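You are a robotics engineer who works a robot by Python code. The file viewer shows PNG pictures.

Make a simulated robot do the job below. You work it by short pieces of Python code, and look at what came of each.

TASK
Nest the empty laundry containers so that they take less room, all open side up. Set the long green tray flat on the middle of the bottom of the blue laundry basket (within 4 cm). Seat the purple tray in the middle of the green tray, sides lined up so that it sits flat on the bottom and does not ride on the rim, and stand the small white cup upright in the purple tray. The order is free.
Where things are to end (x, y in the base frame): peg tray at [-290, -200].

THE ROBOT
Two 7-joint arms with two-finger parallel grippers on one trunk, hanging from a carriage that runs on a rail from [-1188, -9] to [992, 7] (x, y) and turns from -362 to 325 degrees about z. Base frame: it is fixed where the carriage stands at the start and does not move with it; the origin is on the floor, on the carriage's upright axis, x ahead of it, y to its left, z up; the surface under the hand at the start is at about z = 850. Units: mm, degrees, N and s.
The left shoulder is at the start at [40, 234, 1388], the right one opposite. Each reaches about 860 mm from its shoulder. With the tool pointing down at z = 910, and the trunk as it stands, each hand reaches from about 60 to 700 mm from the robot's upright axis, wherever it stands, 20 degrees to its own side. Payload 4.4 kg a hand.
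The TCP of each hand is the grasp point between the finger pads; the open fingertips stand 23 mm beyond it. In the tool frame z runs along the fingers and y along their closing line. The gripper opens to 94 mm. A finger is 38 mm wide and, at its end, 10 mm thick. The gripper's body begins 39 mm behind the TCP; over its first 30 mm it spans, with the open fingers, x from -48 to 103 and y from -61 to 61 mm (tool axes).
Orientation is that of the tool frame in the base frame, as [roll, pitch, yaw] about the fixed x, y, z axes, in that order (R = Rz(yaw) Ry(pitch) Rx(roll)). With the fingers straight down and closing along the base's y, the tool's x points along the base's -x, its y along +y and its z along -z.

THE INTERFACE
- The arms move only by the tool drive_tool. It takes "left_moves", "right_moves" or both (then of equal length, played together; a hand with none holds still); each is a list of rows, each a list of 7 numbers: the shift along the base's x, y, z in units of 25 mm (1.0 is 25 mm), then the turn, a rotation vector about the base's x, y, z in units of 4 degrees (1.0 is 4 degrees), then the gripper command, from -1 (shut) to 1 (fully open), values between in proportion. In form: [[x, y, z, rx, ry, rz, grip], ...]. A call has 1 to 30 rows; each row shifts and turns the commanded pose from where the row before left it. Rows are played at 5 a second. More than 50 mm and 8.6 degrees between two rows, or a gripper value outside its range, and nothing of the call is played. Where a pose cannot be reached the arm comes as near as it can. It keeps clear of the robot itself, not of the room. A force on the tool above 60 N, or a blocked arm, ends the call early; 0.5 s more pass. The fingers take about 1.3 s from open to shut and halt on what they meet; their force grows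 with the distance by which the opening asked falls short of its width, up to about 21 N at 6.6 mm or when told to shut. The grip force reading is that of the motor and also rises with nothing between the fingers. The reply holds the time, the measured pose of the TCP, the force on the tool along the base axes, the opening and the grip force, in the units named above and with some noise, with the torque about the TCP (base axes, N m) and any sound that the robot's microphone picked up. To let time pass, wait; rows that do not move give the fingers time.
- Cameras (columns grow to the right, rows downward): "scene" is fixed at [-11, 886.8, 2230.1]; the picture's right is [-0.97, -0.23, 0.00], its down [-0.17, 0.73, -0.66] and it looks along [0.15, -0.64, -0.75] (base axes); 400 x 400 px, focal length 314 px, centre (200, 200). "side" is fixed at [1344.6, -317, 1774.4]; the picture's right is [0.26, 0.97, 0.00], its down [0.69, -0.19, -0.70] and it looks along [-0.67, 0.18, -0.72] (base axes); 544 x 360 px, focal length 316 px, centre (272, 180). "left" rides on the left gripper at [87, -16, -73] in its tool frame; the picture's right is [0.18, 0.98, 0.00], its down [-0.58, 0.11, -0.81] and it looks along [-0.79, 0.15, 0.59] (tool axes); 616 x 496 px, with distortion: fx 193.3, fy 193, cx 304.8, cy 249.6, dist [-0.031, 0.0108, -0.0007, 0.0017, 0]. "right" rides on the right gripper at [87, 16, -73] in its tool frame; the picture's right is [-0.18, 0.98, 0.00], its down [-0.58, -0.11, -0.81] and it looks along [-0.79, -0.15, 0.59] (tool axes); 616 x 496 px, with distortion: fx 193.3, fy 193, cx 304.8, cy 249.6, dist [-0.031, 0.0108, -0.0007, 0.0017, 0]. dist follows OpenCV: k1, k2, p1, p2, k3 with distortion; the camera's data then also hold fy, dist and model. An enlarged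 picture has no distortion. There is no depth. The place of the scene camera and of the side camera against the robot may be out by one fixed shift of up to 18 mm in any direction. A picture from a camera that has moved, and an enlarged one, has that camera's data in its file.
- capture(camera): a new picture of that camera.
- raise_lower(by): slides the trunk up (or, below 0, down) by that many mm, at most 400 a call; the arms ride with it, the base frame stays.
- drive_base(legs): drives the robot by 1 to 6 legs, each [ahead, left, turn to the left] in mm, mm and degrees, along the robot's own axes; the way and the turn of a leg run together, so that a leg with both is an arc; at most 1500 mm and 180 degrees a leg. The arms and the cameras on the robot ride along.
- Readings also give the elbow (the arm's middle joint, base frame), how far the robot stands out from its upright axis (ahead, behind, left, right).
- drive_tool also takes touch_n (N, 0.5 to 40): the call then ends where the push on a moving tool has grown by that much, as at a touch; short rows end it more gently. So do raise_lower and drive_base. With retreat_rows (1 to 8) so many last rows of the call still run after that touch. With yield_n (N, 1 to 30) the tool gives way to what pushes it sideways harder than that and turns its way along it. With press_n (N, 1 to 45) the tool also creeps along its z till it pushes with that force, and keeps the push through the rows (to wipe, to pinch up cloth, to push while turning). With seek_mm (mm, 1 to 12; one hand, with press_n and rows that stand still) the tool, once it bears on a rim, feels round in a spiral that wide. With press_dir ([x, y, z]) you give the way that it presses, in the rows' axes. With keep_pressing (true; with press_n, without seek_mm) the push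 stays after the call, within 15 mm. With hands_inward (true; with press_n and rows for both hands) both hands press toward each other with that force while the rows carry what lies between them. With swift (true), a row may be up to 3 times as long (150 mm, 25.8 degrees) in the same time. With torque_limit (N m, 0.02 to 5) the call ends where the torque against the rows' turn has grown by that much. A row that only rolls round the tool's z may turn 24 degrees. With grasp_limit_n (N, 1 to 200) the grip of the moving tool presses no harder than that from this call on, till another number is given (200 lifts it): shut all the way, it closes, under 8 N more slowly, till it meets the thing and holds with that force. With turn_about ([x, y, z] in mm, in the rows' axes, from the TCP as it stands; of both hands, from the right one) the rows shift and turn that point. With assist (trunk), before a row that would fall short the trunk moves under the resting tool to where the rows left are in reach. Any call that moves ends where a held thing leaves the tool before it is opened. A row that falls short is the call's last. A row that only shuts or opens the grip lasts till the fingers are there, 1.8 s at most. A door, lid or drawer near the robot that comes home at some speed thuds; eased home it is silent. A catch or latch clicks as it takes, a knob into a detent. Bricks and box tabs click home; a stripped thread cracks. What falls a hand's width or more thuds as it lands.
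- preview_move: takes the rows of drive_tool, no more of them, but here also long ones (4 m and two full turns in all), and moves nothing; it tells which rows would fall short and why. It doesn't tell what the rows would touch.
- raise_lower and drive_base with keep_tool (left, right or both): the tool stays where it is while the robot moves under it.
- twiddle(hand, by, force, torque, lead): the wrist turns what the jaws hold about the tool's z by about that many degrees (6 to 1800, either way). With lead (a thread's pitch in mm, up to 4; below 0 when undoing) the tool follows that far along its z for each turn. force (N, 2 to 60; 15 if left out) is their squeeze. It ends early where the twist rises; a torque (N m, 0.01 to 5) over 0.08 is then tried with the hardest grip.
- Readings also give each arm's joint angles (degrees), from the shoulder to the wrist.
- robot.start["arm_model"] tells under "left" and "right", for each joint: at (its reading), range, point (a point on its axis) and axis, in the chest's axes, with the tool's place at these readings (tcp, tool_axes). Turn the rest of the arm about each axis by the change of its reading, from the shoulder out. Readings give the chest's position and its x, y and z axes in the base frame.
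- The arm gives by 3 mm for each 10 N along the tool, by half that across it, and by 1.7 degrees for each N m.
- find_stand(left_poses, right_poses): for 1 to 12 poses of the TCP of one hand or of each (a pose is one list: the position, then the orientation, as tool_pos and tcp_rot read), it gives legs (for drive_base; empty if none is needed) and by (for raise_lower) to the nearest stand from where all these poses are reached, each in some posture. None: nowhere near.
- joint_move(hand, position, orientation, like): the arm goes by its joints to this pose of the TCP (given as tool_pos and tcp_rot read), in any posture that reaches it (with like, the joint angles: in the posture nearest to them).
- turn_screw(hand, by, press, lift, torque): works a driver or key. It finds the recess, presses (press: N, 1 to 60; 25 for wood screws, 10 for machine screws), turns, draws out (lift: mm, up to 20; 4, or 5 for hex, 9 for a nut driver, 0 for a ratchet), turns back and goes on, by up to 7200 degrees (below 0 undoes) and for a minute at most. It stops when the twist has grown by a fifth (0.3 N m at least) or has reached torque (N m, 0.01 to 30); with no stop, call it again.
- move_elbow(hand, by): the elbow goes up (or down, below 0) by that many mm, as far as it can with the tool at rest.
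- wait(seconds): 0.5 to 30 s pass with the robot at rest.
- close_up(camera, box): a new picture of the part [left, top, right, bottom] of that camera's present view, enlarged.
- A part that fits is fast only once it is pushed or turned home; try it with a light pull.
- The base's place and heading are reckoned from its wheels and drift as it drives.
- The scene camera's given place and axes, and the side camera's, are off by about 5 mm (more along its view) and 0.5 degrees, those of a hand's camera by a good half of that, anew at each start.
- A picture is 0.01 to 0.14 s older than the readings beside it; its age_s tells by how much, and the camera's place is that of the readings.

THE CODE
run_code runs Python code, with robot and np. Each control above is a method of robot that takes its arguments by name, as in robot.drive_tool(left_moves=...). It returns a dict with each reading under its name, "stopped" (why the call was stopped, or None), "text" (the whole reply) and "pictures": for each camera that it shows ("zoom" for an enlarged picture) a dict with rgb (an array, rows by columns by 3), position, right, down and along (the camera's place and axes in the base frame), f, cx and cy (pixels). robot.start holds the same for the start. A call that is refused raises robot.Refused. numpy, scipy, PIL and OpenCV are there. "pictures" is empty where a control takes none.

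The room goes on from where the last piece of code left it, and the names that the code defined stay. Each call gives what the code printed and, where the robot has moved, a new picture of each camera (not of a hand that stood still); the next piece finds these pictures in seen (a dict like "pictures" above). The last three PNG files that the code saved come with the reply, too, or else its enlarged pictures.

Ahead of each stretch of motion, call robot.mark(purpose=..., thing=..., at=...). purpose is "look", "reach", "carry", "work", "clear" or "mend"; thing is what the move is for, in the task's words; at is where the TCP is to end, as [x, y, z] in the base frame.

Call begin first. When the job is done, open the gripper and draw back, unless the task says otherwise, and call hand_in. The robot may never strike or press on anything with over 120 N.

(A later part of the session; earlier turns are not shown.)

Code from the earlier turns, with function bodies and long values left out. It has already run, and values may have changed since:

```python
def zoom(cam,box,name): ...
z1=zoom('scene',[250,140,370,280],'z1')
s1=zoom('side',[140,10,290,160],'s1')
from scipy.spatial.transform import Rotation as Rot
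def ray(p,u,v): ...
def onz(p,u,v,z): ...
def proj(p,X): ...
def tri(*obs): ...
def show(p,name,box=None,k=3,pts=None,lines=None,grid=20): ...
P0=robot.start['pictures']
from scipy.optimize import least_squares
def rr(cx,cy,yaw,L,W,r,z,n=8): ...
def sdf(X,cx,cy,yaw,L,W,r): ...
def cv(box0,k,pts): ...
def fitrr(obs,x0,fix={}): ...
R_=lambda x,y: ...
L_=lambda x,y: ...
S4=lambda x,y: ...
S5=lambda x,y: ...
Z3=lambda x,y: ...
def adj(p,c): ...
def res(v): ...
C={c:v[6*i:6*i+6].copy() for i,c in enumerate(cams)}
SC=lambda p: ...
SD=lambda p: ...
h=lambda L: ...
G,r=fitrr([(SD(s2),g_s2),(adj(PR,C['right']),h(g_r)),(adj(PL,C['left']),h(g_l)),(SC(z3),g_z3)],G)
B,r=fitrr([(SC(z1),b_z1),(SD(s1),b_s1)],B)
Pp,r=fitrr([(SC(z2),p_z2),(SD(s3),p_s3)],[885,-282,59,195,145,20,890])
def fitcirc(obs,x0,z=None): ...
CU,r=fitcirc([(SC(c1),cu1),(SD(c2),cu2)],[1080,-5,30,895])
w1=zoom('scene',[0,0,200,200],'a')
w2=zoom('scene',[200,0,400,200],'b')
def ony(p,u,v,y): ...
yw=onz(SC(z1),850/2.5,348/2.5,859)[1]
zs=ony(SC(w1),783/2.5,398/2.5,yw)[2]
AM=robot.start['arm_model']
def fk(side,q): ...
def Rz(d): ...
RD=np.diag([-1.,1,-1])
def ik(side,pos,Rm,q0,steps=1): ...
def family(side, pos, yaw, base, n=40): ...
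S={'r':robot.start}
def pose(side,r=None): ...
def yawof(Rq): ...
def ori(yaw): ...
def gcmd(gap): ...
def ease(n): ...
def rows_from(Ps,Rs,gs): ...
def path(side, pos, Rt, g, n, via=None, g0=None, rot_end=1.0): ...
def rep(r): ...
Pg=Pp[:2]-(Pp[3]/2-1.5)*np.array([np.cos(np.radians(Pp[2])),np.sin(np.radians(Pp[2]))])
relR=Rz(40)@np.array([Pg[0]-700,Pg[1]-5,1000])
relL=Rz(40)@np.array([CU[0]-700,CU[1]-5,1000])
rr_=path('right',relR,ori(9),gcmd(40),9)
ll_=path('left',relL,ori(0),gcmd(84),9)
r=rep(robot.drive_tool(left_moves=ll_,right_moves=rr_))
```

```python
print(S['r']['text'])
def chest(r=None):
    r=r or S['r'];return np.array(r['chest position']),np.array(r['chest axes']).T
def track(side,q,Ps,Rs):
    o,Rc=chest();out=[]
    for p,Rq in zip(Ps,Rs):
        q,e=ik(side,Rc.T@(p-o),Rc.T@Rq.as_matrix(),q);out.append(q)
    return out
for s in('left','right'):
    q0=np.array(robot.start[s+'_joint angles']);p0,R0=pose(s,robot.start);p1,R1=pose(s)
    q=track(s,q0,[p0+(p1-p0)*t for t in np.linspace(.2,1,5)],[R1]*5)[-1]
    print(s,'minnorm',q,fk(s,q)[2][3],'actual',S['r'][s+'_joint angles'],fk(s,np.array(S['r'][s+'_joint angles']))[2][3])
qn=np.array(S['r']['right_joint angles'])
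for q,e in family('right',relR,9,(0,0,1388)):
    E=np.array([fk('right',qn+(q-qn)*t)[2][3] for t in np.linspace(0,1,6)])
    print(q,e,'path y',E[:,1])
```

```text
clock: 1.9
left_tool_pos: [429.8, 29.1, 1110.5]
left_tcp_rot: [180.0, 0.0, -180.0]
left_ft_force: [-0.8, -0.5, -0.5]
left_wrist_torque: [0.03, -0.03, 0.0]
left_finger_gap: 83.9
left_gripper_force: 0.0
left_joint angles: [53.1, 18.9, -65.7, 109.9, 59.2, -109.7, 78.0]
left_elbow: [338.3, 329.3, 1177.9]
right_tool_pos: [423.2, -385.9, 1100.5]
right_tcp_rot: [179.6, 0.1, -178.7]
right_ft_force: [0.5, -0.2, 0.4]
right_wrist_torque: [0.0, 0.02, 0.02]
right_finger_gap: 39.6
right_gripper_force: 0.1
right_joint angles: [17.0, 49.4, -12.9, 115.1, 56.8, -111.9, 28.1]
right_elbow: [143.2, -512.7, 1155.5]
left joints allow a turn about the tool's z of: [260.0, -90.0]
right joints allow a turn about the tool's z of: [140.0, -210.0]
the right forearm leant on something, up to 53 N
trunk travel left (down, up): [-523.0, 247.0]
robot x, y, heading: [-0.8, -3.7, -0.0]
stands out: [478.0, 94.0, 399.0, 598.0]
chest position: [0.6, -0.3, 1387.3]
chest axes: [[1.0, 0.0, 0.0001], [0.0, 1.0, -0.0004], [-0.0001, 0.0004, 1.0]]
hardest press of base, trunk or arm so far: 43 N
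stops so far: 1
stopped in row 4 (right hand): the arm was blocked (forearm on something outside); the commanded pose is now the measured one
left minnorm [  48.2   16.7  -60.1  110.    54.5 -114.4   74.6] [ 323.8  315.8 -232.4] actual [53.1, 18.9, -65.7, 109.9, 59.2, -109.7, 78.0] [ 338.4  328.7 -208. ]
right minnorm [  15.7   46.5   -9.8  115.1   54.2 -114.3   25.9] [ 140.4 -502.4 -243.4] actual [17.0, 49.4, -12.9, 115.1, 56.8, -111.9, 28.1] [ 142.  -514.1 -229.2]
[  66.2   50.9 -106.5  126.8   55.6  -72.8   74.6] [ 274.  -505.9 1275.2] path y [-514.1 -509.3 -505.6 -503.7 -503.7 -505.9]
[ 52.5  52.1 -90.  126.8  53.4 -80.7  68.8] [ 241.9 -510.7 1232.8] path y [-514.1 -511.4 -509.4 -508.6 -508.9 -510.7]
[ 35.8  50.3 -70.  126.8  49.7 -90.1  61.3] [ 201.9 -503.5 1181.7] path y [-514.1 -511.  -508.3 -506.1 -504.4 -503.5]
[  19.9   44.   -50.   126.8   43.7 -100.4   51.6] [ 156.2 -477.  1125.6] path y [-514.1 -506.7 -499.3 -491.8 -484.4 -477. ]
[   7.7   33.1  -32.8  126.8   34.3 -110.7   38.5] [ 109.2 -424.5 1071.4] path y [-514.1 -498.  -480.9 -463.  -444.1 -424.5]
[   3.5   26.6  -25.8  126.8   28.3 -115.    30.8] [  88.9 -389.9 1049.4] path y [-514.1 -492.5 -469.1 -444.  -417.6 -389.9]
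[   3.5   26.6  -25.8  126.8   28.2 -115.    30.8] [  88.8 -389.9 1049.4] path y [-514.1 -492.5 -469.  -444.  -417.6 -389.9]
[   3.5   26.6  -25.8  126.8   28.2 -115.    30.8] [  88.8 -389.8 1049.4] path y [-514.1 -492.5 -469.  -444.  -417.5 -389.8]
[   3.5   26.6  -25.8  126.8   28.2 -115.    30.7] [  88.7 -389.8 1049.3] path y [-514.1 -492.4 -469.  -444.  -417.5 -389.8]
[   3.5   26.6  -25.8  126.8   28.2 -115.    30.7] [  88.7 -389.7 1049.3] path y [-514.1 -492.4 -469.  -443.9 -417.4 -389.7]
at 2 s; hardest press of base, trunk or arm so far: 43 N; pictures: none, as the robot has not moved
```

```python
relR[2]=965;relL[2]=965
F=family('right',relR,9,(0,0,1388))
for q,e in F[3:7]:print(q,e)
q,e=min(F,key=lambda a:abs(a[1][1]+400))
T=[fk('right',qn+(q-qn)*t) for t in np.linspace(0,1,8)]
print(np.array([np.r_[t[0]+[0,0,1388],t[2][3]+[0,0,1388]] for t in T]))
robot.mark(purpose='mend',thing='right elbow off the wall, on the way to the purple tray',at=[float(x) for x in relR])
r=rep(robot.joint_move(hand='right',position=[float(x) for x in relR],orientation=[float(x) for x in ori(9).as_euler('xyz',degrees=True)],like=[float(x) for x in q]))
if not r['stopped']:
    robot.mark(purpose='reach',thing='small white cup',at=[1077,-3,880])
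    r=rep(robot.drive_tool(left_moves=path('left',relL,ori(0),gcmd(84),9)))
print(r['text'][-400:])
```

```text
[ 16.6  42.5 -50.  122.4  39.7 -96.6  48.6] [ 142.5 -469.7 1113.6]
[   4.7   31.8  -32.8  122.4   30.3 -105.9   35.2] [  93.2 -417.1 1064. ]
[  -3.3   15.9  -17.1  122.4   15.5 -113.6   15.9] [  49.  -328.  1024.2]
[  -4.8   10.6  -12.9  122.4   10.1 -115.     9.2] [  39.7 -296.1 1017.3]
[[ 423.4 -385.2 1102.9  142.  -514.1 1158.8]
 [ 415.4 -362.  1076.1  138.  -501.9 1143. ]
 [ 405.5 -337.8 1051.3  132.9 -489.  1127.8]
 [ 393.8 -312.6 1028.9  126.8 -475.6 1113.3]
 [ 380.7 -286.6 1008.9  119.8 -461.7 1099.6]
 [ 366.2 -259.9  991.5  111.7 -447.3 1086.8]
 [ 350.5 -232.7  976.8  102.9 -432.4 1074.9]
 [ 333.9 -205.   965.    93.2 -417.1 1064. ]]
stopped None t 3.3 base [-0.8, -3.7, -0.0] chest [0.6, 0.0, 1387.0] out [478.0, 94.0, 399.0, 499.0]
left [429.9, 29.3, 1110.7] [180.0, 0.0, -180.0] yaw 0.0 gap 83.9 gf 0.1 F [0.0, 0.8, 0.9] T [-0.04, 0.04, -0.02] 
    q [53.1, 18.9, -65.7, 109.9, 59.2, -109.7, 78.0] elbow [340.3, 326.7, 1177.6]
right [333.3, -205.2, 965.1] [180.0, 0.2, -171.1] yaw 8.9 gap 39.6 gf 0.0 F [0.7, 0.2, -0.5] T [0.02, -0.03, -0.04] 
    q [5.0, 32.2, -33.1, 122.8, 30.7, -105.8, 35.8] elbow [92.3, -420.2, 1064.0]
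stopped None t 5.6 base [-0.8, -3.7, -0.0] chest [0.1, -0.3, 1384.9] out [388.0, 94.0, 602.0, 499.0]
left [294.2, 236.7, 965.2] [-180.0, 0.2, 179.9] yaw -0.1 gap 83.9 gf 0.1 F [0.1, 0.8, 0.8] T [0.03, 0.0, -0.01] 
    q [38.5, 57.5, -83.0, 128.7, 45.1, -79.1, 73.9] elbow [186.6, 534.2, 1209.9]
right [333.3, -205.0, 964.9] [179.9, 0.1, -171.1] yaw 8.9 gap 39.6 gf 0.0 F [-0.6, -0.5, 0.0] T [0.02, -0.02, 0.0] 
    q [5.0, 32.1, -33.0, 122.8, 30.8, -105.8, 35.8] elbow [92.3, -420.2, 1064.0]
.8, 35.8]
right_elbow: [92.3, -420.2, 1064.0]
left joints allow a turn about the tool's z of: [270.0, -180.0]
trunk travel left (down, up): [-523.0, 247.0]
robot x, y, heading: [-0.8, -3.7, -0.0]
stands out: [388.0, 94.0, 602.0, 499.0]
chest position: [0.1, -0.3, 1384.9]
chest axes: [[1.0, 0.0, 0.0], [0.0, 1.0, 0.0], [0.0, 0.0, 1.0]]
hardest press of base, trunk or arm so far: 43 N
stops so far: 1
at 6 s; hardest press of base, trunk or arm so far: 43 N; pictures: scene, right, left, side
```

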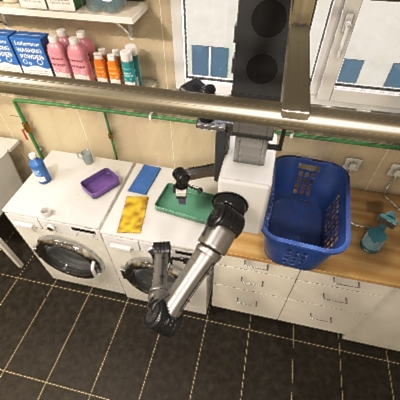

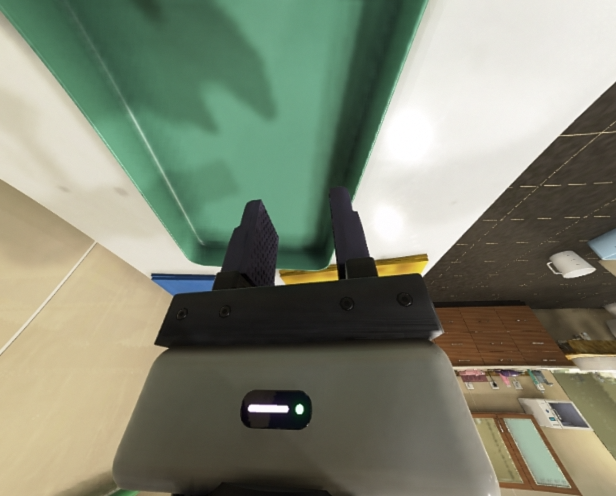

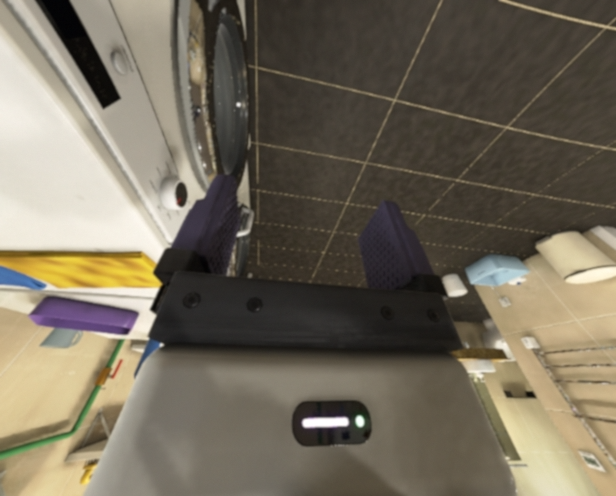

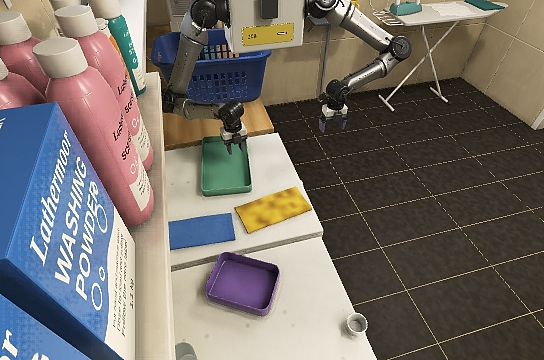

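```python
PG1=seen['right']
def leg(xt,ht):
    x,y,h=S['r']['robot x, y, heading'];yt=-9+16*(xt+1188)/2180
    th=np.radians(ht-h);d=(Rz(-h)@np.array([xt-x,yt-y,0]))[:2]
    k=1 if abs(th)<1e-6 else (th/2)/np.sin(th/2)
    v=k*(Rz(-np.degrees(th)/2)@np.r_[d,0])[:2]
    return [float(v[0]),float(v[1]),float(ht-h)]
L=leg(700,-40);print(L)
robot.mark(purpose='reach',thing='purple tray and small white cup',at=[float(Pg[0]),float(Pg[1]),965])
r=rep(robot.drive_base(legs=[L]))
print(r['text'][-500:])
```

```text
[669.1157048948693, 252.83182906416292, -40.0]
stopped None t 9.8 base [695.1, 3.8, -40.1] chest [699.5, 5.0, 1385.8] out [388.0, 94.0, 602.0, 499.0]
left [1076.6, -4.5, 964.6] [-180.0, 0.2, 140.0] yaw -40.0 gap 83.9 gf 0.0 F [0.1, 1.4, -0.7] T [-0.01, -0.02, -0.02] 
    q [38.6, 57.4, -83.0, 128.7, 45.2, -79.1, 73.9] elbow [1183.6, 296.4, 1212.9]
right [822.1, -366.2, 964.4] [179.9, 0.0, 148.8] yaw -31.2 gap 39.6 gf 0.1 F [0.7, 0.1, -0.6] T [-0.04, -0.04, -0.01] 
    q [5.0, 32.1, -33.0, 122.8, 30.9, -105.9, 35.8] elbow [502.5, -377.9, 1064.2]
st_torque: [-0.04, -0.04, -0.01]
right_finger_gap: 39.6
right_gripper_force: 0.1
right_joint angles: [5.0, 32.1, -33.0, 122.8, 30.9, -105.9, 35.8]
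right_elbow: [502.5, -377.9, 1064.2]
trunk travel left (down, up): [-523.0, 247.0]
robot x, y, heading: [695.1, 3.8, -40.1]
stands out: [388.0, 94.0, 602.0, 499.0]
chest position: [699.5, 5.0, 1385.8]
chest axes: [[0.7646, -0.6445, -0.0001], [0.6445, 0.7646, 0.0002], [0.0, -0.0003, 1.0]]
hardest press of base, trunk or arm so far: 43 N
stops so far: 1
at 10 s; hardest press of base, trunk or arm so far: 43 N; pictures: scene, right, left, side
```

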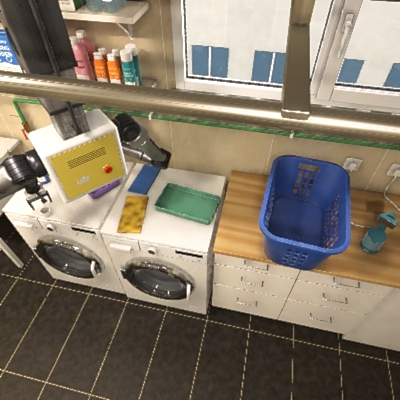

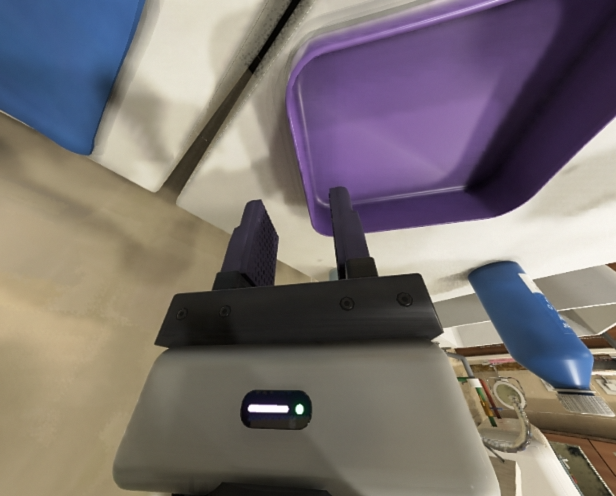

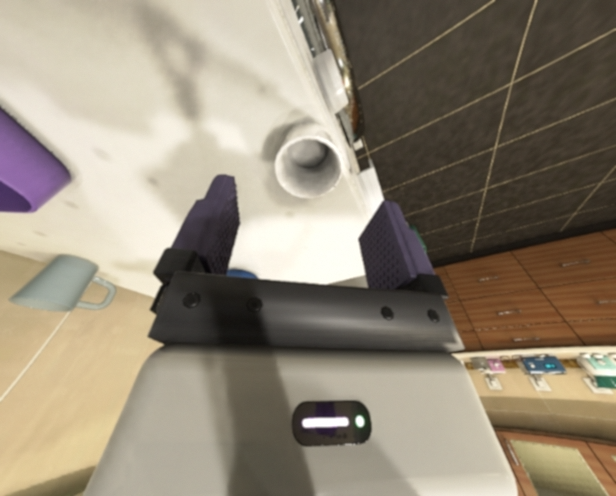

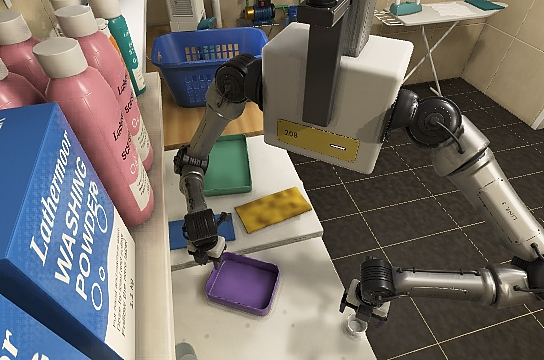

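```python
def HC(side,p,Rq=None):
    Rq=Rq or pose(side)[1];D=(Rq*pose(side,robot.start)[1].inv()).as_matrix()
    return adj(p,np.r_[D@C[side][:3],D@C[side][3:]])
def circ(x,y,r,z):
    a=np.linspace(0,2*np.pi,40);return np.stack([x+r*np.cos(a),y+r*np.sin(a),np.full(40,z)],1)
def fingers(side):
    p,Rq=pose(side);g=S['r'][side+'_finger_gap']/2
    return [p+Rq.apply([[-19,s*g,-20],[-19,s*g,23],[19,s*g,23],[19,s*g,-20]]) for s in(1,-1)]
pr=HC('right',seen['right']);pl=HC('left',seen['left'])
show(pr,'a',[200,0,616,300],2.5,lines=[rr(*Pp)]+fingers('right'))
show(pl,'b',[180,80,440,300],4,lines=[circ(*CU),circ(CU[0],CU[1],22,850)]+fingers('left'))
zb=robot.close_up(camera='scene',box=[140,140,370,280])['pictures']['zoom']
show(SC(zb),'c',k=2.5,lines=[rr(*G),rr(*B)])
```

```text
at 10 s; hardest press of base, trunk or arm so far: 43 N; pictures: a.png, b.png, c.png
```

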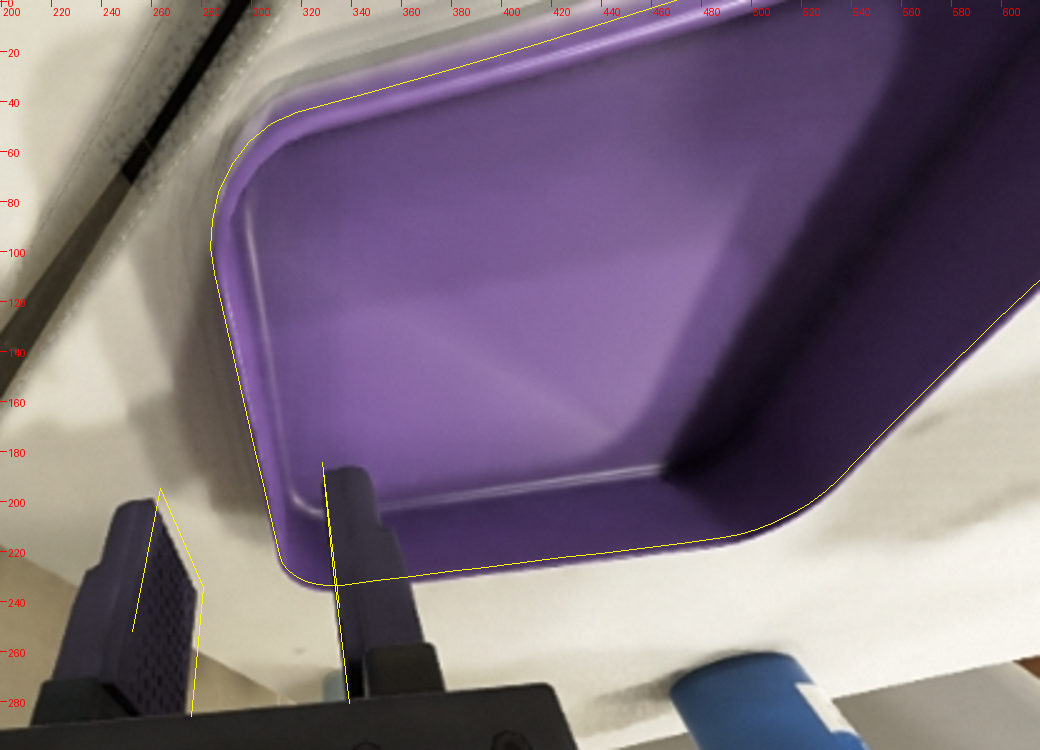

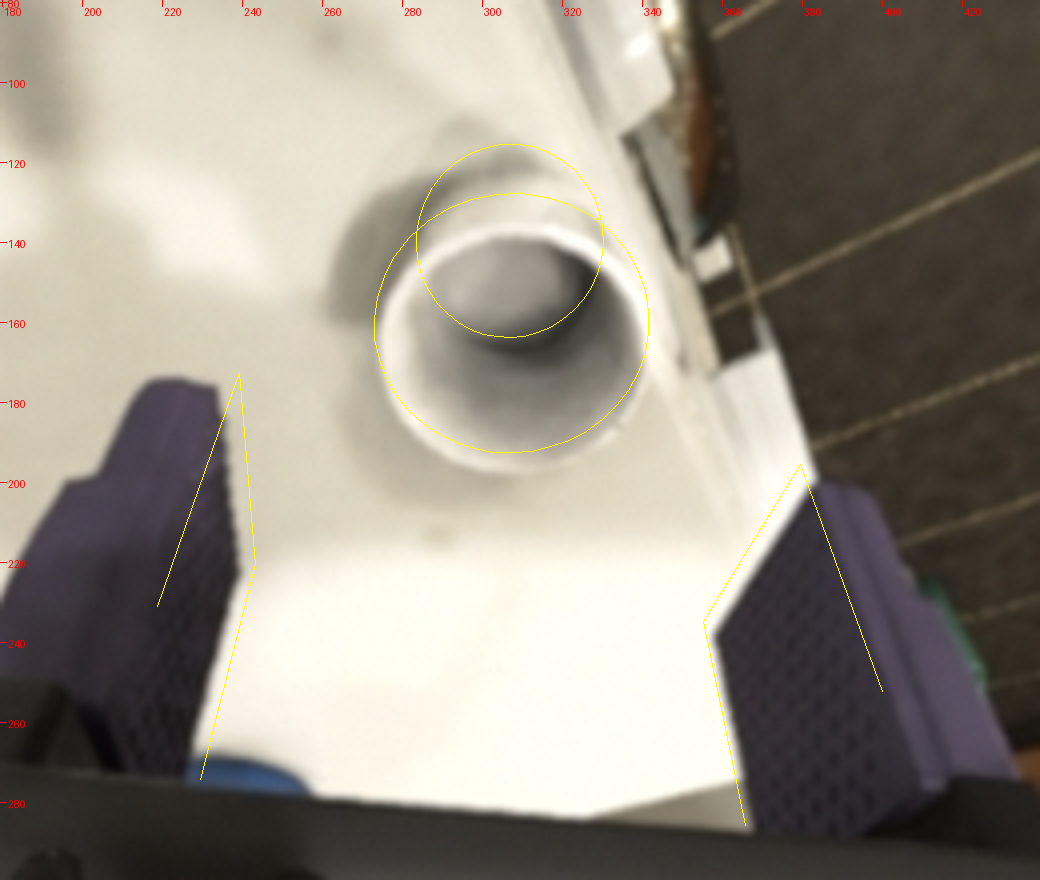

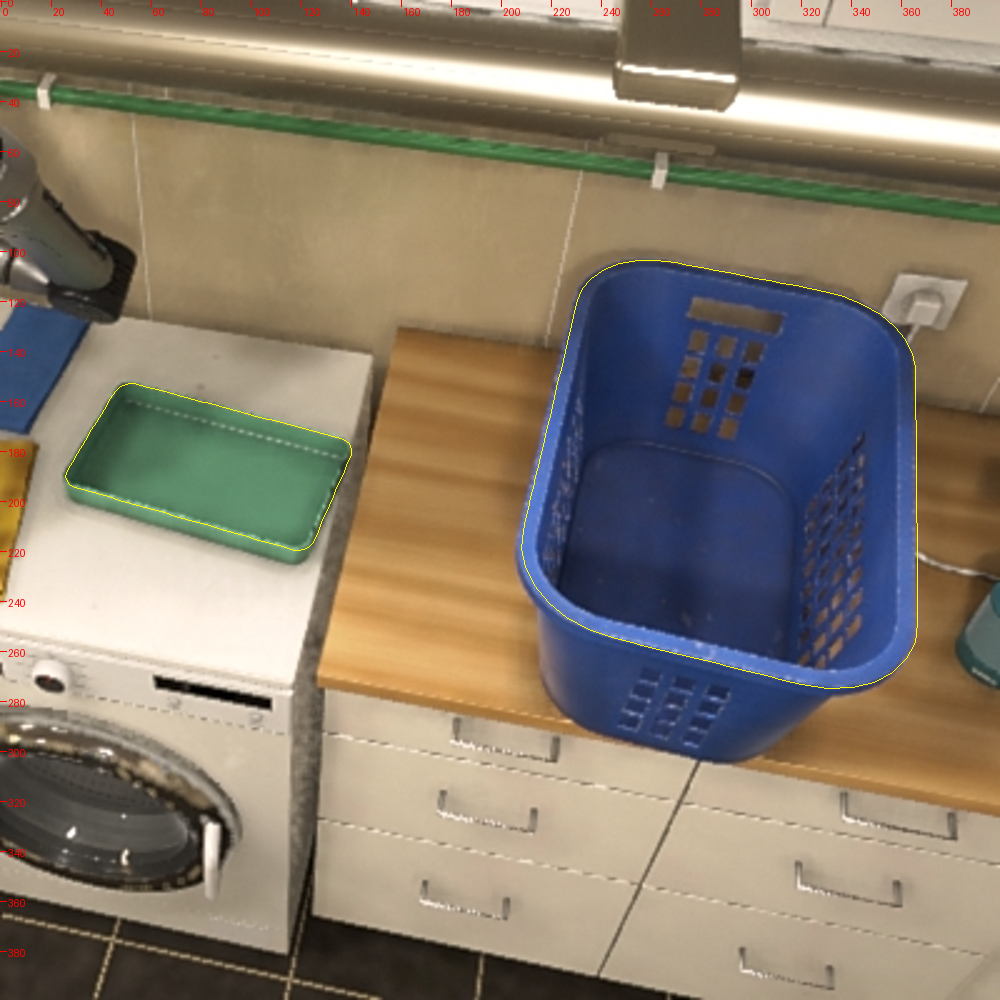

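```python
p_r=h(cv((200,0),2.5,[(218,250),(250,410),(278,545),(330,591),(560,565),(740,543),(830,495),(1035,292),(300,122),(520,55),(700,3)]))
P2,r=fitrr([(pr,p_r)],Pp,{'z':Pp[6],'L':Pp[3],'r':Pp[5]});print(P2,r)
cu3=h(cv((180,80),4,[(379,345),(510,222),(646,345),(510,473),(420,438),(600,438),(420,255),(600,255)]))
CU2,r=fitcirc([(pl,cu3)],CU,CU[3]);print(CU2,r)
for s in('left','right'):
    print(s,[ (q.round(0),e.round(0)) for q,e in family(s,[824,-367,884] if s=='right' else [1079,-5,879],-31 if s=='right' else -40,(700,-40,1386))][:6])
print(robot.preview_move(left_moves=[[0,0,-3.4,0,0,0,.8]],right_moves=[[0,0,-3.2,0,0,0,0]])['text'])
```

```text
[ 877.6 -283.2   58.8  198.3  150.3   23.6  899. ] [ 0.2  0.3  1.  -0.2 -0.2  0.4  0.9  0.4 -0.5  0.4  0.1]
[1081.1   -6.    28.   889.4] [-0.4  0.3 -0.   0.6 -0.3 -0.3  0.4 -0.3]
left [(array([  52.,   51., -110.,  116.,   41.,  -61.,   82.]), array([1207.,  237., 1219.])), (array([ 36.,  53., -90., 116.,  40., -68.,  73.]), array([1175.,  273., 1184.])), (array([ 21.,  51., -70., 116.,  37., -75.,  64.]), array([1134.,  299., 1149.])), (array([  6.,  46., -50., 116.,  33., -82.,  53.]), array([1079.,  315., 1110.])), (array([ -5.,  36., -33., 116.,  26., -89.,  41.]), array([1014.,  314., 1073.])), (array([-11.,  25., -20., 116.,  19., -95.,  28.]), array([ 948.,  295., 1044.]))]
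right [(array([  56.,   44., -110.,  111.,   47.,  -63.,   74.]), array([ 604., -539., 1215.])), (array([ 41.,  46., -90., 111.,  43., -71.,  64.]), array([ 560., -514., 1172.])), (array([ 25.,  44., -70., 111.,  39., -79.,  54.]), array([ 527., -475., 1130.])), (array([ 11.,  38., -50., 111.,  32., -88.,  43.]), array([ 503., -417., 1085.])), (array([  0.,  28., -33., 111.,  23., -95.,  30.]), array([ 498., -347., 1048.])), (array([ -5.,  18., -22., 111.,  15., -99.,  18.]), array([ 508., -284., 1026.]))]
every row is in reach
at 10 s; hardest press of base, trunk or arm so far: 43 N; pictures: scene, side
```

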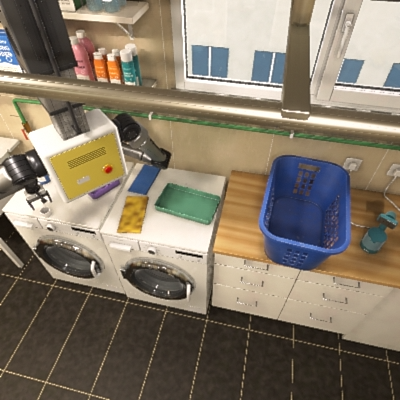

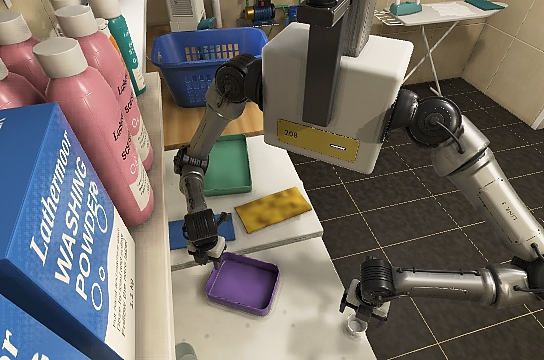

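```python
def u2(deg):return np.array([np.cos(np.radians(deg)),np.sin(np.radians(deg))])
Pc=(P2[:2]*.7+Pp[:2]*.3);Pyaw=58.9
Pg=Pc-(99.1-2.5)*u2(Pyaw);Cg=CU2[:2]*.7+CU[:2]*.3
tR=[*Pg,884];tL=[*Cg,883]
robot.mark(purpose='reach',thing='purple tray and small white cup',at=[float(x) for x in tR])
r=rep(robot.drive_tool(right_moves=path('right',tR,ori(Pyaw-90),gcmd(40),6),left_moves=path('left',tL,ori(-40),gcmd(84),6)))
ok=not r['stopped'] and all(np.linalg.norm(r[s+'_ft_force'])<4 for s in('left','right'))
if ok:
    r=rep(robot.drive_tool(right_moves=[[0,0,0,0,0,0,-1]],left_moves=[[0,0,0,0,0,0,gcmd(49)]]))
```

```text
stopped None t 11.5 base [695.3, 3.8, -40.1] chest [699.7, 4.9, 1385.8] out [391.0, 94.0, 583.0, 487.0]
left [1080.9, -4.6, 884.1] [179.9, 0.2, 140.0] yaw -40.0 gap 83.9 gf 0.1 F [0.1, -0.3, -0.3] T [-0.02, 0.02, -0.01] 
    q [33.0, 52.7, -84.8, 115.8, 39.5, -70.6, 70.7] elbow [1166.9, 282.7, 1177.7]
right [826.7, -366.4, 884.2] [179.8, 0.0, 148.8] yaw -31.2 gap 39.6 gf 0.1 F [-0.6, -0.5, -0.4] T [0.01, -0.01, -0.01] 
    q [2.8, 30.2, -36.3, 110.5, 25.9, -93.4, 32.1] elbow [500.9, -358.2, 1055.7]
stopped None t 13.1 base [695.3, 3.8, -40.1] chest [699.7, 4.8, 1385.8] out [391.0, 94.0, 583.0, 487.0]
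left [1079.9, -6.0, 882.5] [-180.0, 0.2, 140.0] yaw -40.0 gap 53.6 gf 12.5 F [0.4, -0.2, -0.2] T [0.0, 0.02, 0.03] 
    q [32.9, 52.6, -84.8, 115.9, 39.4, -70.7, 70.8] elbow [1168.0, 281.7, 1175.6]
right [826.7, -366.6, 884.2] [179.9, 0.0, 148.8] yaw -31.2 gap 2.5 gf 21.3 F [0.5, 0.4, 0.1] T [-0.04, 0.01, -0.01] 
    q [2.8, 30.2, -36.3, 110.5, 25.8, -93.5, 32.1] elbow [500.2, -357.9, 1052.2]
at 13 s; hardest press of base, trunk or arm so far: 43 N; pictures: scene, right, left, side
```

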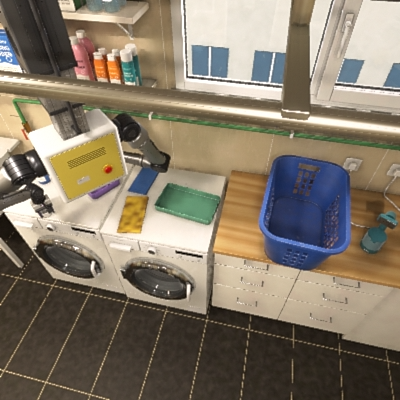

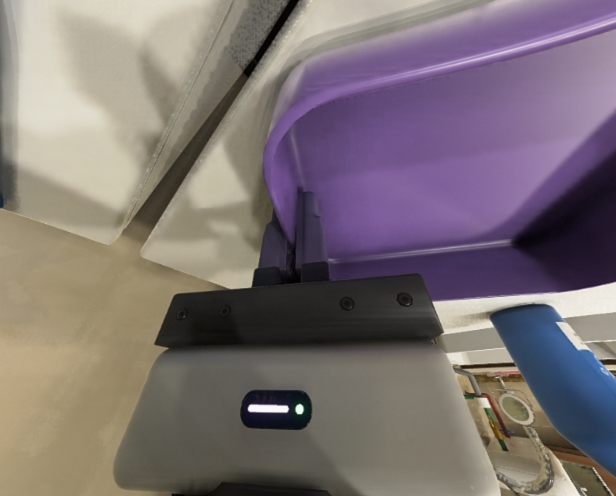

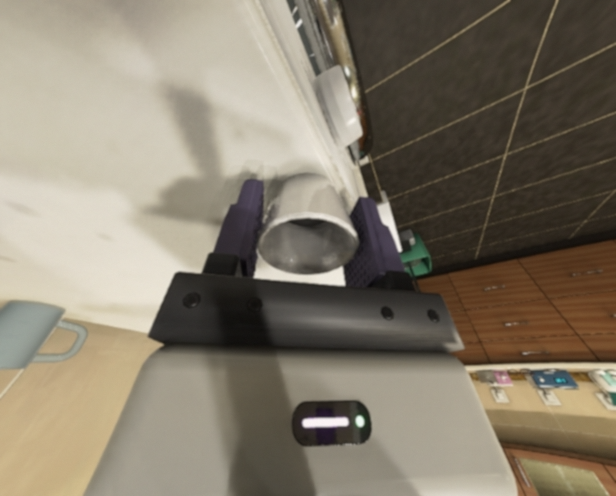

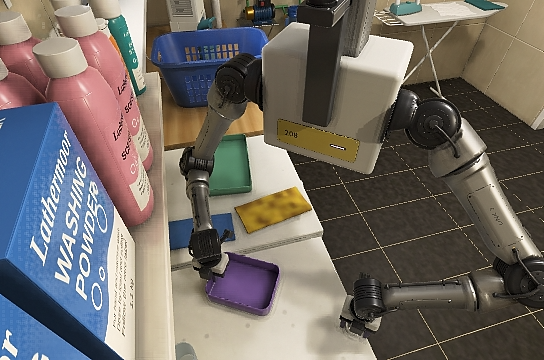

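```python
def jac(side,q):
    p0,R0,_=fk(side,q);J=np.zeros((6,7))
    for i in range(7):
        d=np.zeros(7);d[i]=.01;p,Rq,_=fk(side,q+d)
        J[:3,i]=(p-p0)/.01;J[3:,i]=Rot.from_matrix(Rq@R0.T).as_rotvec()*300/.01
    return J
def sim(side,q,p1,R1,n=20,null=None):
    q=np.array(q,float);p0,R0,_=fk(side,q);rv=Rot.from_matrix(R1@R0.T).as_rotvec();out=[]
    for t in np.arange(1,n+1)/n:
        pt=p0+(p1-p0)*t;Rt=Rot.from_rotvec(rv*t).as_matrix()@R0
        for it in range(2):
            p,Rq,_=fk(side,q);J=jac(side,q);Ji=np.linalg.pinv(J)
            q=q+Ji@np.r_[pt-p,Rot.from_matrix(Rt@Rq.T).as_rotvec()*300]
            if null is not None and it==0:q=q+(np.eye(7)-Ji@J)@null(side,q)
        out.append(q.copy())
    return np.array(out)
def swivel(side,q):
    _,_,P=fk(side,np.array(q,float));s,e,w=P[1],P[3],P[5];a=(w-s)/np.linalg.norm(w-s)
    d=np.array([0,0,-1.]);d-=a*(d@a);d/=np.linalg.norm(d);v=e-s;v-=a*(v@a)
    return np.degrees(np.arctan2(np.cross(d,v)@a,d@v))*(1 if side=='left' else -1)
DATA=[('left',[51.2,11.7,-59.7,104.1,54.5,-115.2,73.8],[53.1,18.9,-65.7,109.9,59.2,-109.7,78.0]),
('right',[18.3,48.6,-8.2,111.2,55.7,-114.9,23.3],[17.0,49.4,-12.9,115.1,56.8,-111.9,28.1]),
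('left',[53.1,18.9,-65.7,109.9,59.2,-109.7,78.0],[38.5,57.5,-83.0,128.7,45.1,-79.1,73.9]),
('left',[38.5,57.5,-83.0,128.7,45.1,-79.1,73.9],[33.0,52.7,-84.8,115.8,39.5,-70.6,70.7]),
('right',[5.0,32.1,-33.0,122.8,30.9,-105.9,35.8],[2.8,30.2,-36.3,110.5,25.9,-93.4,32.1])]
for s,a,b in DATA:
    p1,R1,_=fk(s,np.array(b));q=sim(s,a,p1,R1)[-1]
    print(s,q,b,'swivel %.0f -> minnorm %.0f actual %.0f'%(swivel(s,a),swivel(s,q),swivel(s,b)))
```

```text
left [  48.1   16.4  -59.6  109.9   54.3 -114.8   74.4] [53.1, 18.9, -65.7, 109.9, 59.2, -109.7, 78.0] swivel 49 -> minnorm 50 actual 57
right [  16.1   46.5   -9.9  115.1   54.3 -114.7   26. ] [17.0, 49.4, -12.9, 115.1, 56.8, -111.9, 28.1] swivel 51 -> minnorm 50 actual 54
left [ 28.5  56.2 -71.  128.7  43.7 -83.5  69.3] [38.5, 57.5, -83.0, 128.7, 45.1, -79.1, 73.9] swivel 57 -> minnorm 80 actual 87
left [ 33.7  52.7 -85.7 115.8  39.6 -70.3  71.1] [33.0, 52.7, -84.8, 115.8, 39.5, -70.6, 70.7] swivel 87 -> minnorm 88 actual 87
right [  2.8  30.2 -36.3 110.5  25.9 -93.4  32.1] [2.8, 30.2, -36.3, 110.5, 25.9, -93.4, 32.1] swivel 41 -> minnorm 41 actual 41
at 13 s; hardest press of base, trunk or arm so far: 43 N; pictures: none, as the robot has not moved
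```

```python
def nul(side,q):
    lo,hi=np.array(AM[side]['range']).T
    return 1.0*(np.maximum(0,12-(q-lo))-np.maximum(0,12-(hi-q)))
for s,a,b in DATA:
    p1,R1,_=fk(s,np.array(b));n=max(3,int(np.linalg.norm(p1-fk(s,np.array(a))[0])/15));q=sim(s,a,p1,R1,n,nul)[-1];print(round(swivel(s,q)),round(swivel(s,b)),end=' | ')
print()
BW=np.vstack([rr(B[0],B[1],B[2],584,390,105,1129),rr(B[0],B[1],B[2],554,353,88,1129)]+[rr(B[0],B[1],B[2],474+80*t,279+74*t,89,864+265*t) for t in np.linspace(.3,.9,7)])
def links(side,q,base):
    P=fk(side,q)[2];P=P@Rz(base[1]).T+[base[0],0,base[2]];s,e,w=P[1],P[3],P[5]
    pts=[s+(e-s)*t for t in np.linspace(0,.85,8)]+[e]+[e+(w-e)*t for t in np.linspace(.15,1,10)]
    rad=[70]*3+[55]*5+[85]+[60]*2+[48]*6+[60]*2
    return np.array(pts),np.array(rad)
def clear(side,q,base):
    P,R=links(side,q,base)
    db=(np.linalg.norm(P[:,None]-BW[None],axis=2).min(1)-R).min()
    dw=(P[:,1]-R+565).min()
    d=np.stack([np.maximum(546-P[:,0],0),np.maximum(P[:,1]+398,0),np.maximum(1260-P[:,2],0)],1);ds=(np.linalg.norm(d,axis=1)-R).min()
    return np.array([db,dw,ds])
class Sim:
    def __init__(s,r=None):
        r=r or S['r'];s.q={k:np.array(r[k+'_joint angles'],float) for k in('left','right')};s.b=np.array([r['chest position'][0],r['robot x, y, heading'][2],r['chest position'][2]])
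    def pose(s,k):
        p,Rq,P=fk(k,s.q[k]);Rb=Rz(s.b[1]);o=np.array([s.b[0],0,s.b[2]]);return Rb@p+o,Rb@Rq,Rb@P[3]+o
    def say(s,name,m):
        if s.v:
            print(name,'base',s.b,'arm-arm %.0f'%s.aa())
            for k in m:print('   ',k,s.pose(k)[0].round(0),'q',s.q[k].round(0),'elb',s.pose(k)[2].round(0),'clear b/w/s',m[k].round(0))
    v=True
    def aa(s):
        A,Ra=links('left',s.q['left'],s.b);Bq,Rb=links('right',s.q['right'],s.b)
        return (np.linalg.norm(A[:,None]-Bq[None],axis=2)-Ra[:,None]-Rb[None]).min()
    def base(s,name,b):
        m={k:np.min([clear(k,s.q[k],s.b+(np.array(b)-s.b)*t) for t in np.linspace(0,1,15)],0) for k in s.q};s.b=np.array(b,float);s.say(name,m);return m
    def arms(s,name,**T):
        m={}
        for k,wps in T.items():
            mm=[]
            for pos,yaw in wps:
                Rb=Rz(s.b[1]);o=np.array([s.b[0],0,s.b[2]]);p1=Rb.T@(np.array(pos,float)-o)
                n=max(2,int(np.linalg.norm(p1-fk(k,s.q[k])[0])/20))
                Q=sim(k,s.q[k],p1,Rb.T@Rz(yaw)@RD,n,nul);s.q[k]=Q[-1];mm+=[clear(k,q,s.b) for q in Q]
            m[k]=np.min(mm,0)
        s.say(name,m);return m
def ends(c,yaw,z,d=168):return [*(np.array(c[:2])+d*u2(yaw)),z],[*(np.array(c[:2])-d*u2(yaw)),z]
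def plan(c1,x1,h1,x2,h2,c2=1630):
    s=Sim();s.base('raise',[s.b[0],s.b[1],c1]);s.base('drive',[x1,h1,c1]);gy=G[2];ty=gy-90
    pp=G[:2]-96.6*u2(gy);eL,eR=ends(G,gy,881)
    s.arms('purple',right=[([*pp,950],ty),([*pp,887],ty)],left=[([*eL[:2],1000],ty)])
    s.arms('cup',right=[([*pp,935],ty),([*eR[:2],935],ty),(eR,ty)],left=[([*G[:2],950],ty),([*G[:2],889],ty)])
    s.arms('ends',left=[([*G[:2],940],ty),([*eL[:2],940],ty),(eL,ty)])
    by=B[2]-180;rel=Rz(-h2)@np.array([B[0]-x2,B[1],0]);cw=Rz(h1)@rel+[x1,0,0];yw=by-h2+h1;zc=1195-(c2-c1)
    W=[(G[:2]+(cw[:2]-G[:2])*t,gy+(yw-gy)*t,881+(zc-881)*t) for t in np.linspace(.2,1,5)]
    s.arms('lift',left=[(ends(*w)[0],w[1]-90) for w in W],right=[(ends(*w)[1],w[1]-90) for w in W])
    s.base('raise',[x1,h1,c2]);s.base('drive',[x2,h2,c2])
    a,b=ends(B,by,895);s.arms('lower',left=[(a,by-90)],right=[(b,by-90)])
    return s
plan(1580,280,-75,-110,-135);
```

```text
58 57 | 58 54 | 83 87 | 88 87 | 41 41 | 
raise base [ 699.7  -40.1 1580. ] arm-arm 321
    left [1080.  -10. 1077.] q [ 33.  53. -85. 116.  39. -71.  71.] elb [1167.  277. 1370.] clear b/w/s [941. 495. 329.]
    right [ 827. -372. 1078.] q [  3.  30. -36. 110.  26. -94.  32.] elb [ 500. -364. 1249.] clear b/w/s [520. 116. -27.]
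drive base [ 280.  -75. 1580.] arm-arm 321
    left [ 586. -226. 1077.] q [ 33.  53. -85. 116.  39. -71.  71.] elb [ 822.  -41. 1370.] clear b/w/s [630. 280. 114.]
    right [ 172. -377. 1078.] q [  3.  30. -36. 110.  26. -94.  32.] elb [ -92. -184. 1249.] clear b/w/s [ 35. 112. -39.]
purple base [ 280.  -75. 1580.] arm-arm 168
    right [ 221. -239.  887.] q [-11.  12. -38.  82.   3. -66.  61.] elb [  -7.  -70. 1212.] clear b/w/s [ 15. 143. 310.]
    left [ 483. -271. 1000.] q [ 35.  32. -92.  97.  37. -68.  55.] elb [ 733. -116. 1305.] clear b/w/s [523. 234. 101.]
cup base [ 280.  -75. 1580.] arm-arm 48
    right [ 150. -231.  881.] q [-15.  19. -36.  85.   7. -61.  58.] elb [ -58.  -58. 1227.] clear b/w/s [ 17. 266. 337.]
    left [ 317. -251.  889.] q [ 25.   4. -95.  64.  28. -60.  59.] elb [ 555. -128. 1238.] clear b/w/s [354. 236. 120.]
ends base [ 280.  -75. 1580.] arm-arm 216
    left [ 483. -271.  881.] q [ 29.  22. -94.  69.  36. -52.  48.] elb [ 667. -117. 1265.] clear b/w/s [355. 234. 144.]
lift base [ 280.  -75. 1580.] arm-arm 216
    left [ 504. -352. 1145.] q [ 55.  35. -93. 108.  55. -78.  28.] elb [ 770. -183. 1392.] clear b/w/s [529. 153.   3.]
    right [ 226. -163. 1145.] q [ -30.    8.  -36.  136.  -12. -106.   81.] elb [ -14.   50. 1244.] clear b/w/s [ 19. 281. 337.]
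raise base [ 280.  -75. 1630.] arm-arm 216
    left [ 504. -352. 1195.] q [ 55.  35. -93. 108.  55. -78.  28.] elb [ 770. -183. 1442.] clear b/w/s [574. 153.   3.]
    right [ 226. -163. 1195.] q [ -30.    8.  -36.  136.  -12. -106.   81.] elb [ -14.   50. 1294.] clear b/w/s [ 57. 342. 337.]
drive base [-110. -135. 1630.] arm-arm 216
    left [-303. -370. 1195.] q [ 55.  35. -93. 108.  55. -78.  28.] elb [ -23. -516. 1442.] clear b/w/s [168. -36. -33.]
    right [-278.  -34. 1195.] q [ -30.    8.  -36.  136.  -12. -106.   81.] elb [-213.  280. 1294.] clear b/w/s [ 94. 342. 337.]
lower base [-110. -135. 1630.] arm-arm 215
    left [-303. -370.  895.] q [ 34.   8. -96.  37.  57. -40.  -1.] elb [-104. -354. 1316.] clear b/w/s [ 37. -30. 476.]
    right [-278.  -34.  895.] q [-19.   5. -33.  74.  -7. -56.  86.] elb [-247.  215. 1267.] clear b/w/s [-32. 471. 841.]
at 13 s; hardest press of base, trunk or arm so far: 43 N; pictures: none, as the robot has not moved
```

```python
def clear(side,q,base):
    P,R=links(side,q,base)
    db=(np.linalg.norm(P[:,None]-BW[None],axis=2).min(1)-R).min()
    dw=(P[:,1]-R+565).min()
    f=lambda y,z:(np.linalg.norm(np.stack([np.maximum(546-P[:,0],0),np.maximum(P[:,1]-y,0),np.maximum(z-P[:,2],0)],1),axis=1)-R).min()
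    return np.array([db,dw,min(f(-398,1378),f(-470,1260))])
def geo(side,tcp,base,sw):
    sg=1 if side=='left' else -1
    s=Rz(base[1])@np.array([40,sg*234.4,0])+[base[0],0,base[2]];w=np.array(tcp,float)+[0,0,162]
    l1,l2=375.8,327.4;D=np.linalg.norm(w-s)
    if D>l1+l2-12:return None
    a=(w-s)/D;t=(l1*l1-l2*l2+D*D)/(2*D);r=np.sqrt(l1*l1-t*t)
    f=Rz(base[1])@np.array([0,sg*1.,0]);f-=a*(f@a);f/=np.linalg.norm(f);g=np.cross(a,f)*sg
    e=s+a*t+r*(np.cos(np.radians(sw))*f+np.sin(np.radians(sw))*g)
    P=np.array([s+(e-s)*t for t in np.linspace(0,.85,8)]+[e]+[e+(w-e)*t for t in np.linspace(.15,1,10)]);R=np.array([70]*3+[55]*5+[85]+[60]*2+[48]*6+[60]*2)
    return (np.linalg.norm(P[:,None]-BW[None],axis=2).min(1)-R).min(),(P[:,1]-R+565).min(),e
by=B[2]-180;a,b=ends(B,by,895)
for h2 in(-100,-115,-130,-145,-160):
  for x2 in(-100,-200,-300,-400):
    for c2 in (1630,1580):
        o=[]
        for side,t in(('left',a),('right',b)):
            v=[geo(side,t,(x2,h2,c2),sw) for sw in(-60,-30,0,30,60)]
            o.append(None if v[0] is None else [int(k[0]) for k in v])
        if None not in o:print(h2,x2,c2,o)
print([geo('left',a,(-200,-130,1580),sw)[2] for sw in(-60,0,60)],[geo('right',b,(-200,-130,1580),sw)[2] for sw in(-60,0,60)])
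```

```text
-100 -200 1580 [[17, 16, 23, 37, 37], [-24, -18, -19, -8, 25]]
-100 -300 1630 [[37, 37, 37, 37, 37], [5, 7, 1, 8, 35]]
-100 -300 1580 [[0, 0, 15, 37, 37], [-18, -24, -30, -21, 11]]
-100 -400 1630 [[37, 37, 37, 37, 37], [29, 22, 14, 18, 34]]
-100 -400 1580 [[1, 6, 26, 37, 37], [0, -16, -26, -19, 6]]
-115 -200 1630 [[37, 37, 37, 37, 37], [-17, -10, 6, 15, 37]]
-115 -200 1580 [[-10, -3, 11, 37, 37], [-32, -30, -21, -12, 15]]
-115 -300 1630 [[30, 30, 37, 37, 37], [-5, -2, 1, 5, 25]]
-115 -300 1580 [[-13, -2, 16, 37, 36], [-24, -27, -30, -25, -1]]
-115 -400 1630 [[37, 37, 37, 37, 37], [18, 20, 17, 17, 28]]
-115 -400 1580 [[3, 13, 33, 37, 35], [-9, -17, -24, -24, -6]]
-130 -100 1580 [[-6, -3, 16, 37, 37], [-37, -37, -21, 11, 37]]
-130 -200 1630 [[21, 23, 37, 37, 37], [-24, -22, -6, 15, 34]]
-130 -200 1580 [[-16, -9, 17, 35, 35], [-38, -37, -29, -11, 10]]
-130 -300 1630 [[26, 28, 37, 36, 35], [-12, -15, -3, 6, 20]]
-130 -300 1580 [[-9, 0, 30, 33, 32], [-30, -38, -33, -25, -8]]
-130 -400 1630 [[37, 37, 37, 35, 33], [9, 7, 12, 16, 24]]
-130 -400 1580 [[11, 22, 37, 32, 30], [-13, -25, -28, -24, -12]]
-145 -100 1630 [[17, 26, 37, 37, 37], [-31, -33, -19, 9, 35]]
-145 -100 1580 [[-19, -6, 25, 34, 36], [-39, -36, -35, -3, 36]]
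-145 -200 1630 [[14, 26, 36, 34, 35], [-27, -31, -23, 3, 35]]
-145 -200 1580 [[-16, 0, 32, 27, 32], [-40, -38, -40, -18, 11]]
-145 -300 1630 [[28, 37, 35, 32, 33], [-16, -23, -19, 0, 20]]
-145 -300 1580 [[0, 17, 31, 22, 28], [-34, -39, -41, -30, -8]]
-145 -400 1630 [[37, 37, 35, 31, 32], [1, -3, -2, 8, 20]]
-145 -400 1580 [[29, 37, 32, 20, 22], [-18, -30, -30, -29, -16]]
-160 -100 1630 [[13, 32, 35, 34, 37], [-26, -36, -29, -8, 21]]
-160 -100 1580 [[-19, 6, 26, 29, 34], [-45, -35, -38, -22, 18]]
-160 -200 1630 [[22, 37, 32, 31, 34], [-24, -35, -29, -13, 19]]
-160 -200 1580 [[-5, 20, 20, 20, 32], [-35, -35, -41, -33, 6]]
-160 -300 1630 [[37, 37, 31, 28, 33], [-15, -27, -26, -15, 13]]
-160 -300 1580 [[19, 35, 18, 15, 26], [-30, -37, -44, -32, -13]]
-160 -400 1630 [[37, 37, 31, 26, 32], [-1, -13, -15, -6, 11]]
-160 -400 1580 [[37, 35, 20, 12, 21], [-18, -33, -42, -33, -22]]
[array([ -41.6, -244.7, 1209.6]), array([ -62.1, -402.2, 1276.4]), array([-206.8, -441.5, 1361.6])] [array([-294.9,  236.4, 1240.2]), array([-490.2,  158. , 1215.9]), array([-530.2,  -44.1, 1265.9])]
at 13 s; hardest press of base, trunk or arm so far: 43 N; pictures: none, as the robot has not moved
```

```python
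def links(side,q,base):
    P=fk(side,q)[2];P=P@Rz(base[1]).T+[base[0],0,base[2]];s,e,m,w=P[1],P[3],P[4],P[5]
    pts=[s+(e-s)*t for t in np.linspace(0,.85,8)]+[e]+[(e+m)/2]+[m+(w-m)*t for t in np.linspace(0,1,9)]
    rad=[70]*3+[55]*5+[85]+[60]+[48]*7+[60]*2
    return np.array(pts),np.array(rad)
def plan2(c1,x1,h1,x2,h2,c2=1630,v=True):
    s=Sim();s.v=v;M=[]
    M.append(s.base('raise',[s.b[0],s.b[1],c1]));M.append(s.base('drive',[x1,h1,c1]));gy=G[2];ty=gy-90
    pp=G[:2]-96.6*u2(gy);eL,eR=ends(G,gy,881)
    M.append(s.arms('purple',right=[([*pp,950],ty),([*pp,887],ty)],left=[([*eL[:2],1000],ty)]))
    M.append(s.arms('cup',right=[([*pp,935],ty),([*eR[:2],935],ty),(eR,ty)],left=[([*G[:2],950],ty),([*G[:2],889],ty)]))
    M.append(s.arms('ends',left=[([*G[:2],940],ty),([*eL[:2],940],ty),(eL,ty)]))
    by=B[2];rel=Rz(-h2)@np.array([B[0]-x2,B[1],0]);cw=Rz(h1)@rel+[x1,0,0];yw=by-h2+h1;zc=1190-(c2-c1)
    W=[(G[:2]+(cw[:2]-G[:2])*t,gy+(yw-gy)*t,881+(zc-881)*t) for t in np.linspace(.2,1,5)]
    M.append(s.arms('lift',left=[(ends(*w)[0],w[1]-90) for w in W],right=[(ends(*w)[1],w[1]-90) for w in W]))
    M.append(s.base('raise',[x1,h1,c2]));M.append(s.base('drive',[x2,h2,c2]))
    a,b=ends(B,by,895);M.append(s.arms('lower',left=[(a,by-90)],right=[(b,by-90)]))
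    return s,M
plan2(1580,350,-92,-440,-45);
```

```text
raise base [ 699.7  -40.1 1580. ] arm-arm 321
    left [1080.  -10. 1077.] q [ 33.  53. -85. 116.  39. -71.  71.] elb [1167.  277. 1370.] clear b/w/s [941. 495. 352.]
    right [ 827. -372. 1078.] q [  3.  30. -36. 110.  26. -94.  32.] elb [ 500. -364. 1249.] clear b/w/s [520. 116.  32.]
drive base [ 350.  -92. 1580.] arm-arm 321
    left [ 577. -305. 1077.] q [ 33.  53. -85. 116.  39. -71.  71.] elb [ 856. -197. 1370.] clear b/w/s [626. 200. 104.]
    right [ 136. -329. 1078.] q [  3.  30. -36. 110.  26. -94.  32.] elb [ -59.  -67. 1249.] clear b/w/s [ 37. 112.  20.]
purple base [ 350.  -92. 1580.] arm-arm 168
    right [ 221. -239.  887.] q [ -5.  14. -43.  79.   7. -66.  46.] elb [  44.  -17. 1211.] clear b/w/s [ 32. 187. 360.]
    left [ 483. -271. 1000.] q [ 28.  36. -89. 103.  30. -70.  73.] elb [ 774. -205. 1297.] clear b/w/s [523. 206. 114.]
cup base [ 350.  -92. 1580.] arm-arm 48
    right [ 150. -231.  881.] q [ -8.  21. -40.  81.  13. -62.  42.] elb [  -2.   -5. 1224.] clear b/w/s [ 36. 266. 371.]
    left [ 317. -251.  889.] q [ 23.   5. -92.  64.  26. -61.  73.] elb [ 582. -192. 1233.] clear b/w/s [354. 236. 126.]
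ends base [ 350.  -92. 1580.] arm-arm 216
    left [ 483. -271.  881.] q [ 24.  26. -91.  76.  29. -53.  68.] elb [ 715. -192. 1259.] clear b/w/s [355. 234. 138.]
lift base [ 350.  -92. 1580.] arm-arm 216
    left [ 435. -142. 1140.] q [   9.   33.  -79.  135.   15. -104.  125.] elb [ 757. -113. 1254.] clear b/w/s [492. 247. 157.]
    right [ 173. -352. 1140.] q [  15.   32.  -47.  116.   34. -101.   12.] elb [ -68. -134. 1268.] clear b/w/s [ 31. 153. 323.]
raise base [ 350.  -92. 1630.] arm-arm 216
    left [ 435. -142. 1190.] q [   9.   33.  -79.  135.   15. -104.  125.] elb [ 757. -113. 1304.] clear b/w/s [492. 363. 209.]
    right [ 173. -352. 1190.] q [  15.   32.  -47.  116.   34. -101.   12.] elb [ -68. -134. 1318.] clear b/w/s [ 56. 153. 316.]
drive base [-440.  -45. 1630.] arm-arm 216
    left [-278.  -34. 1190.] q [   9.   33.  -79.  135.   15. -104.  125.] elb [ -79.  221. 1304.] clear b/w/s [131. 363. 209.]
    right [-303. -370. 1190.] q [  15.   32.  -47.  116.   34. -101.   12.] elb [-627. -397. 1318.] clear b/w/s [104.  83. 316.]
lower base [-440.  -45. 1630.] arm-arm 215
    left [-278.  -34.  895.] q [  6.  20. -83.  73.  10. -55. 118.] elb [-149.  178. 1269.] clear b/w/s [-36. 471. 801.]
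    right [-303. -370.  895.] q [ 15.  13. -54.  51.  26. -53.  -5.] elb [-539. -318. 1277.] clear b/w/s [  4.  88. 791.]
at 13 s; hardest press of base, trunk or arm so far: 43 N; pictures: none, as the robot has not moved
```

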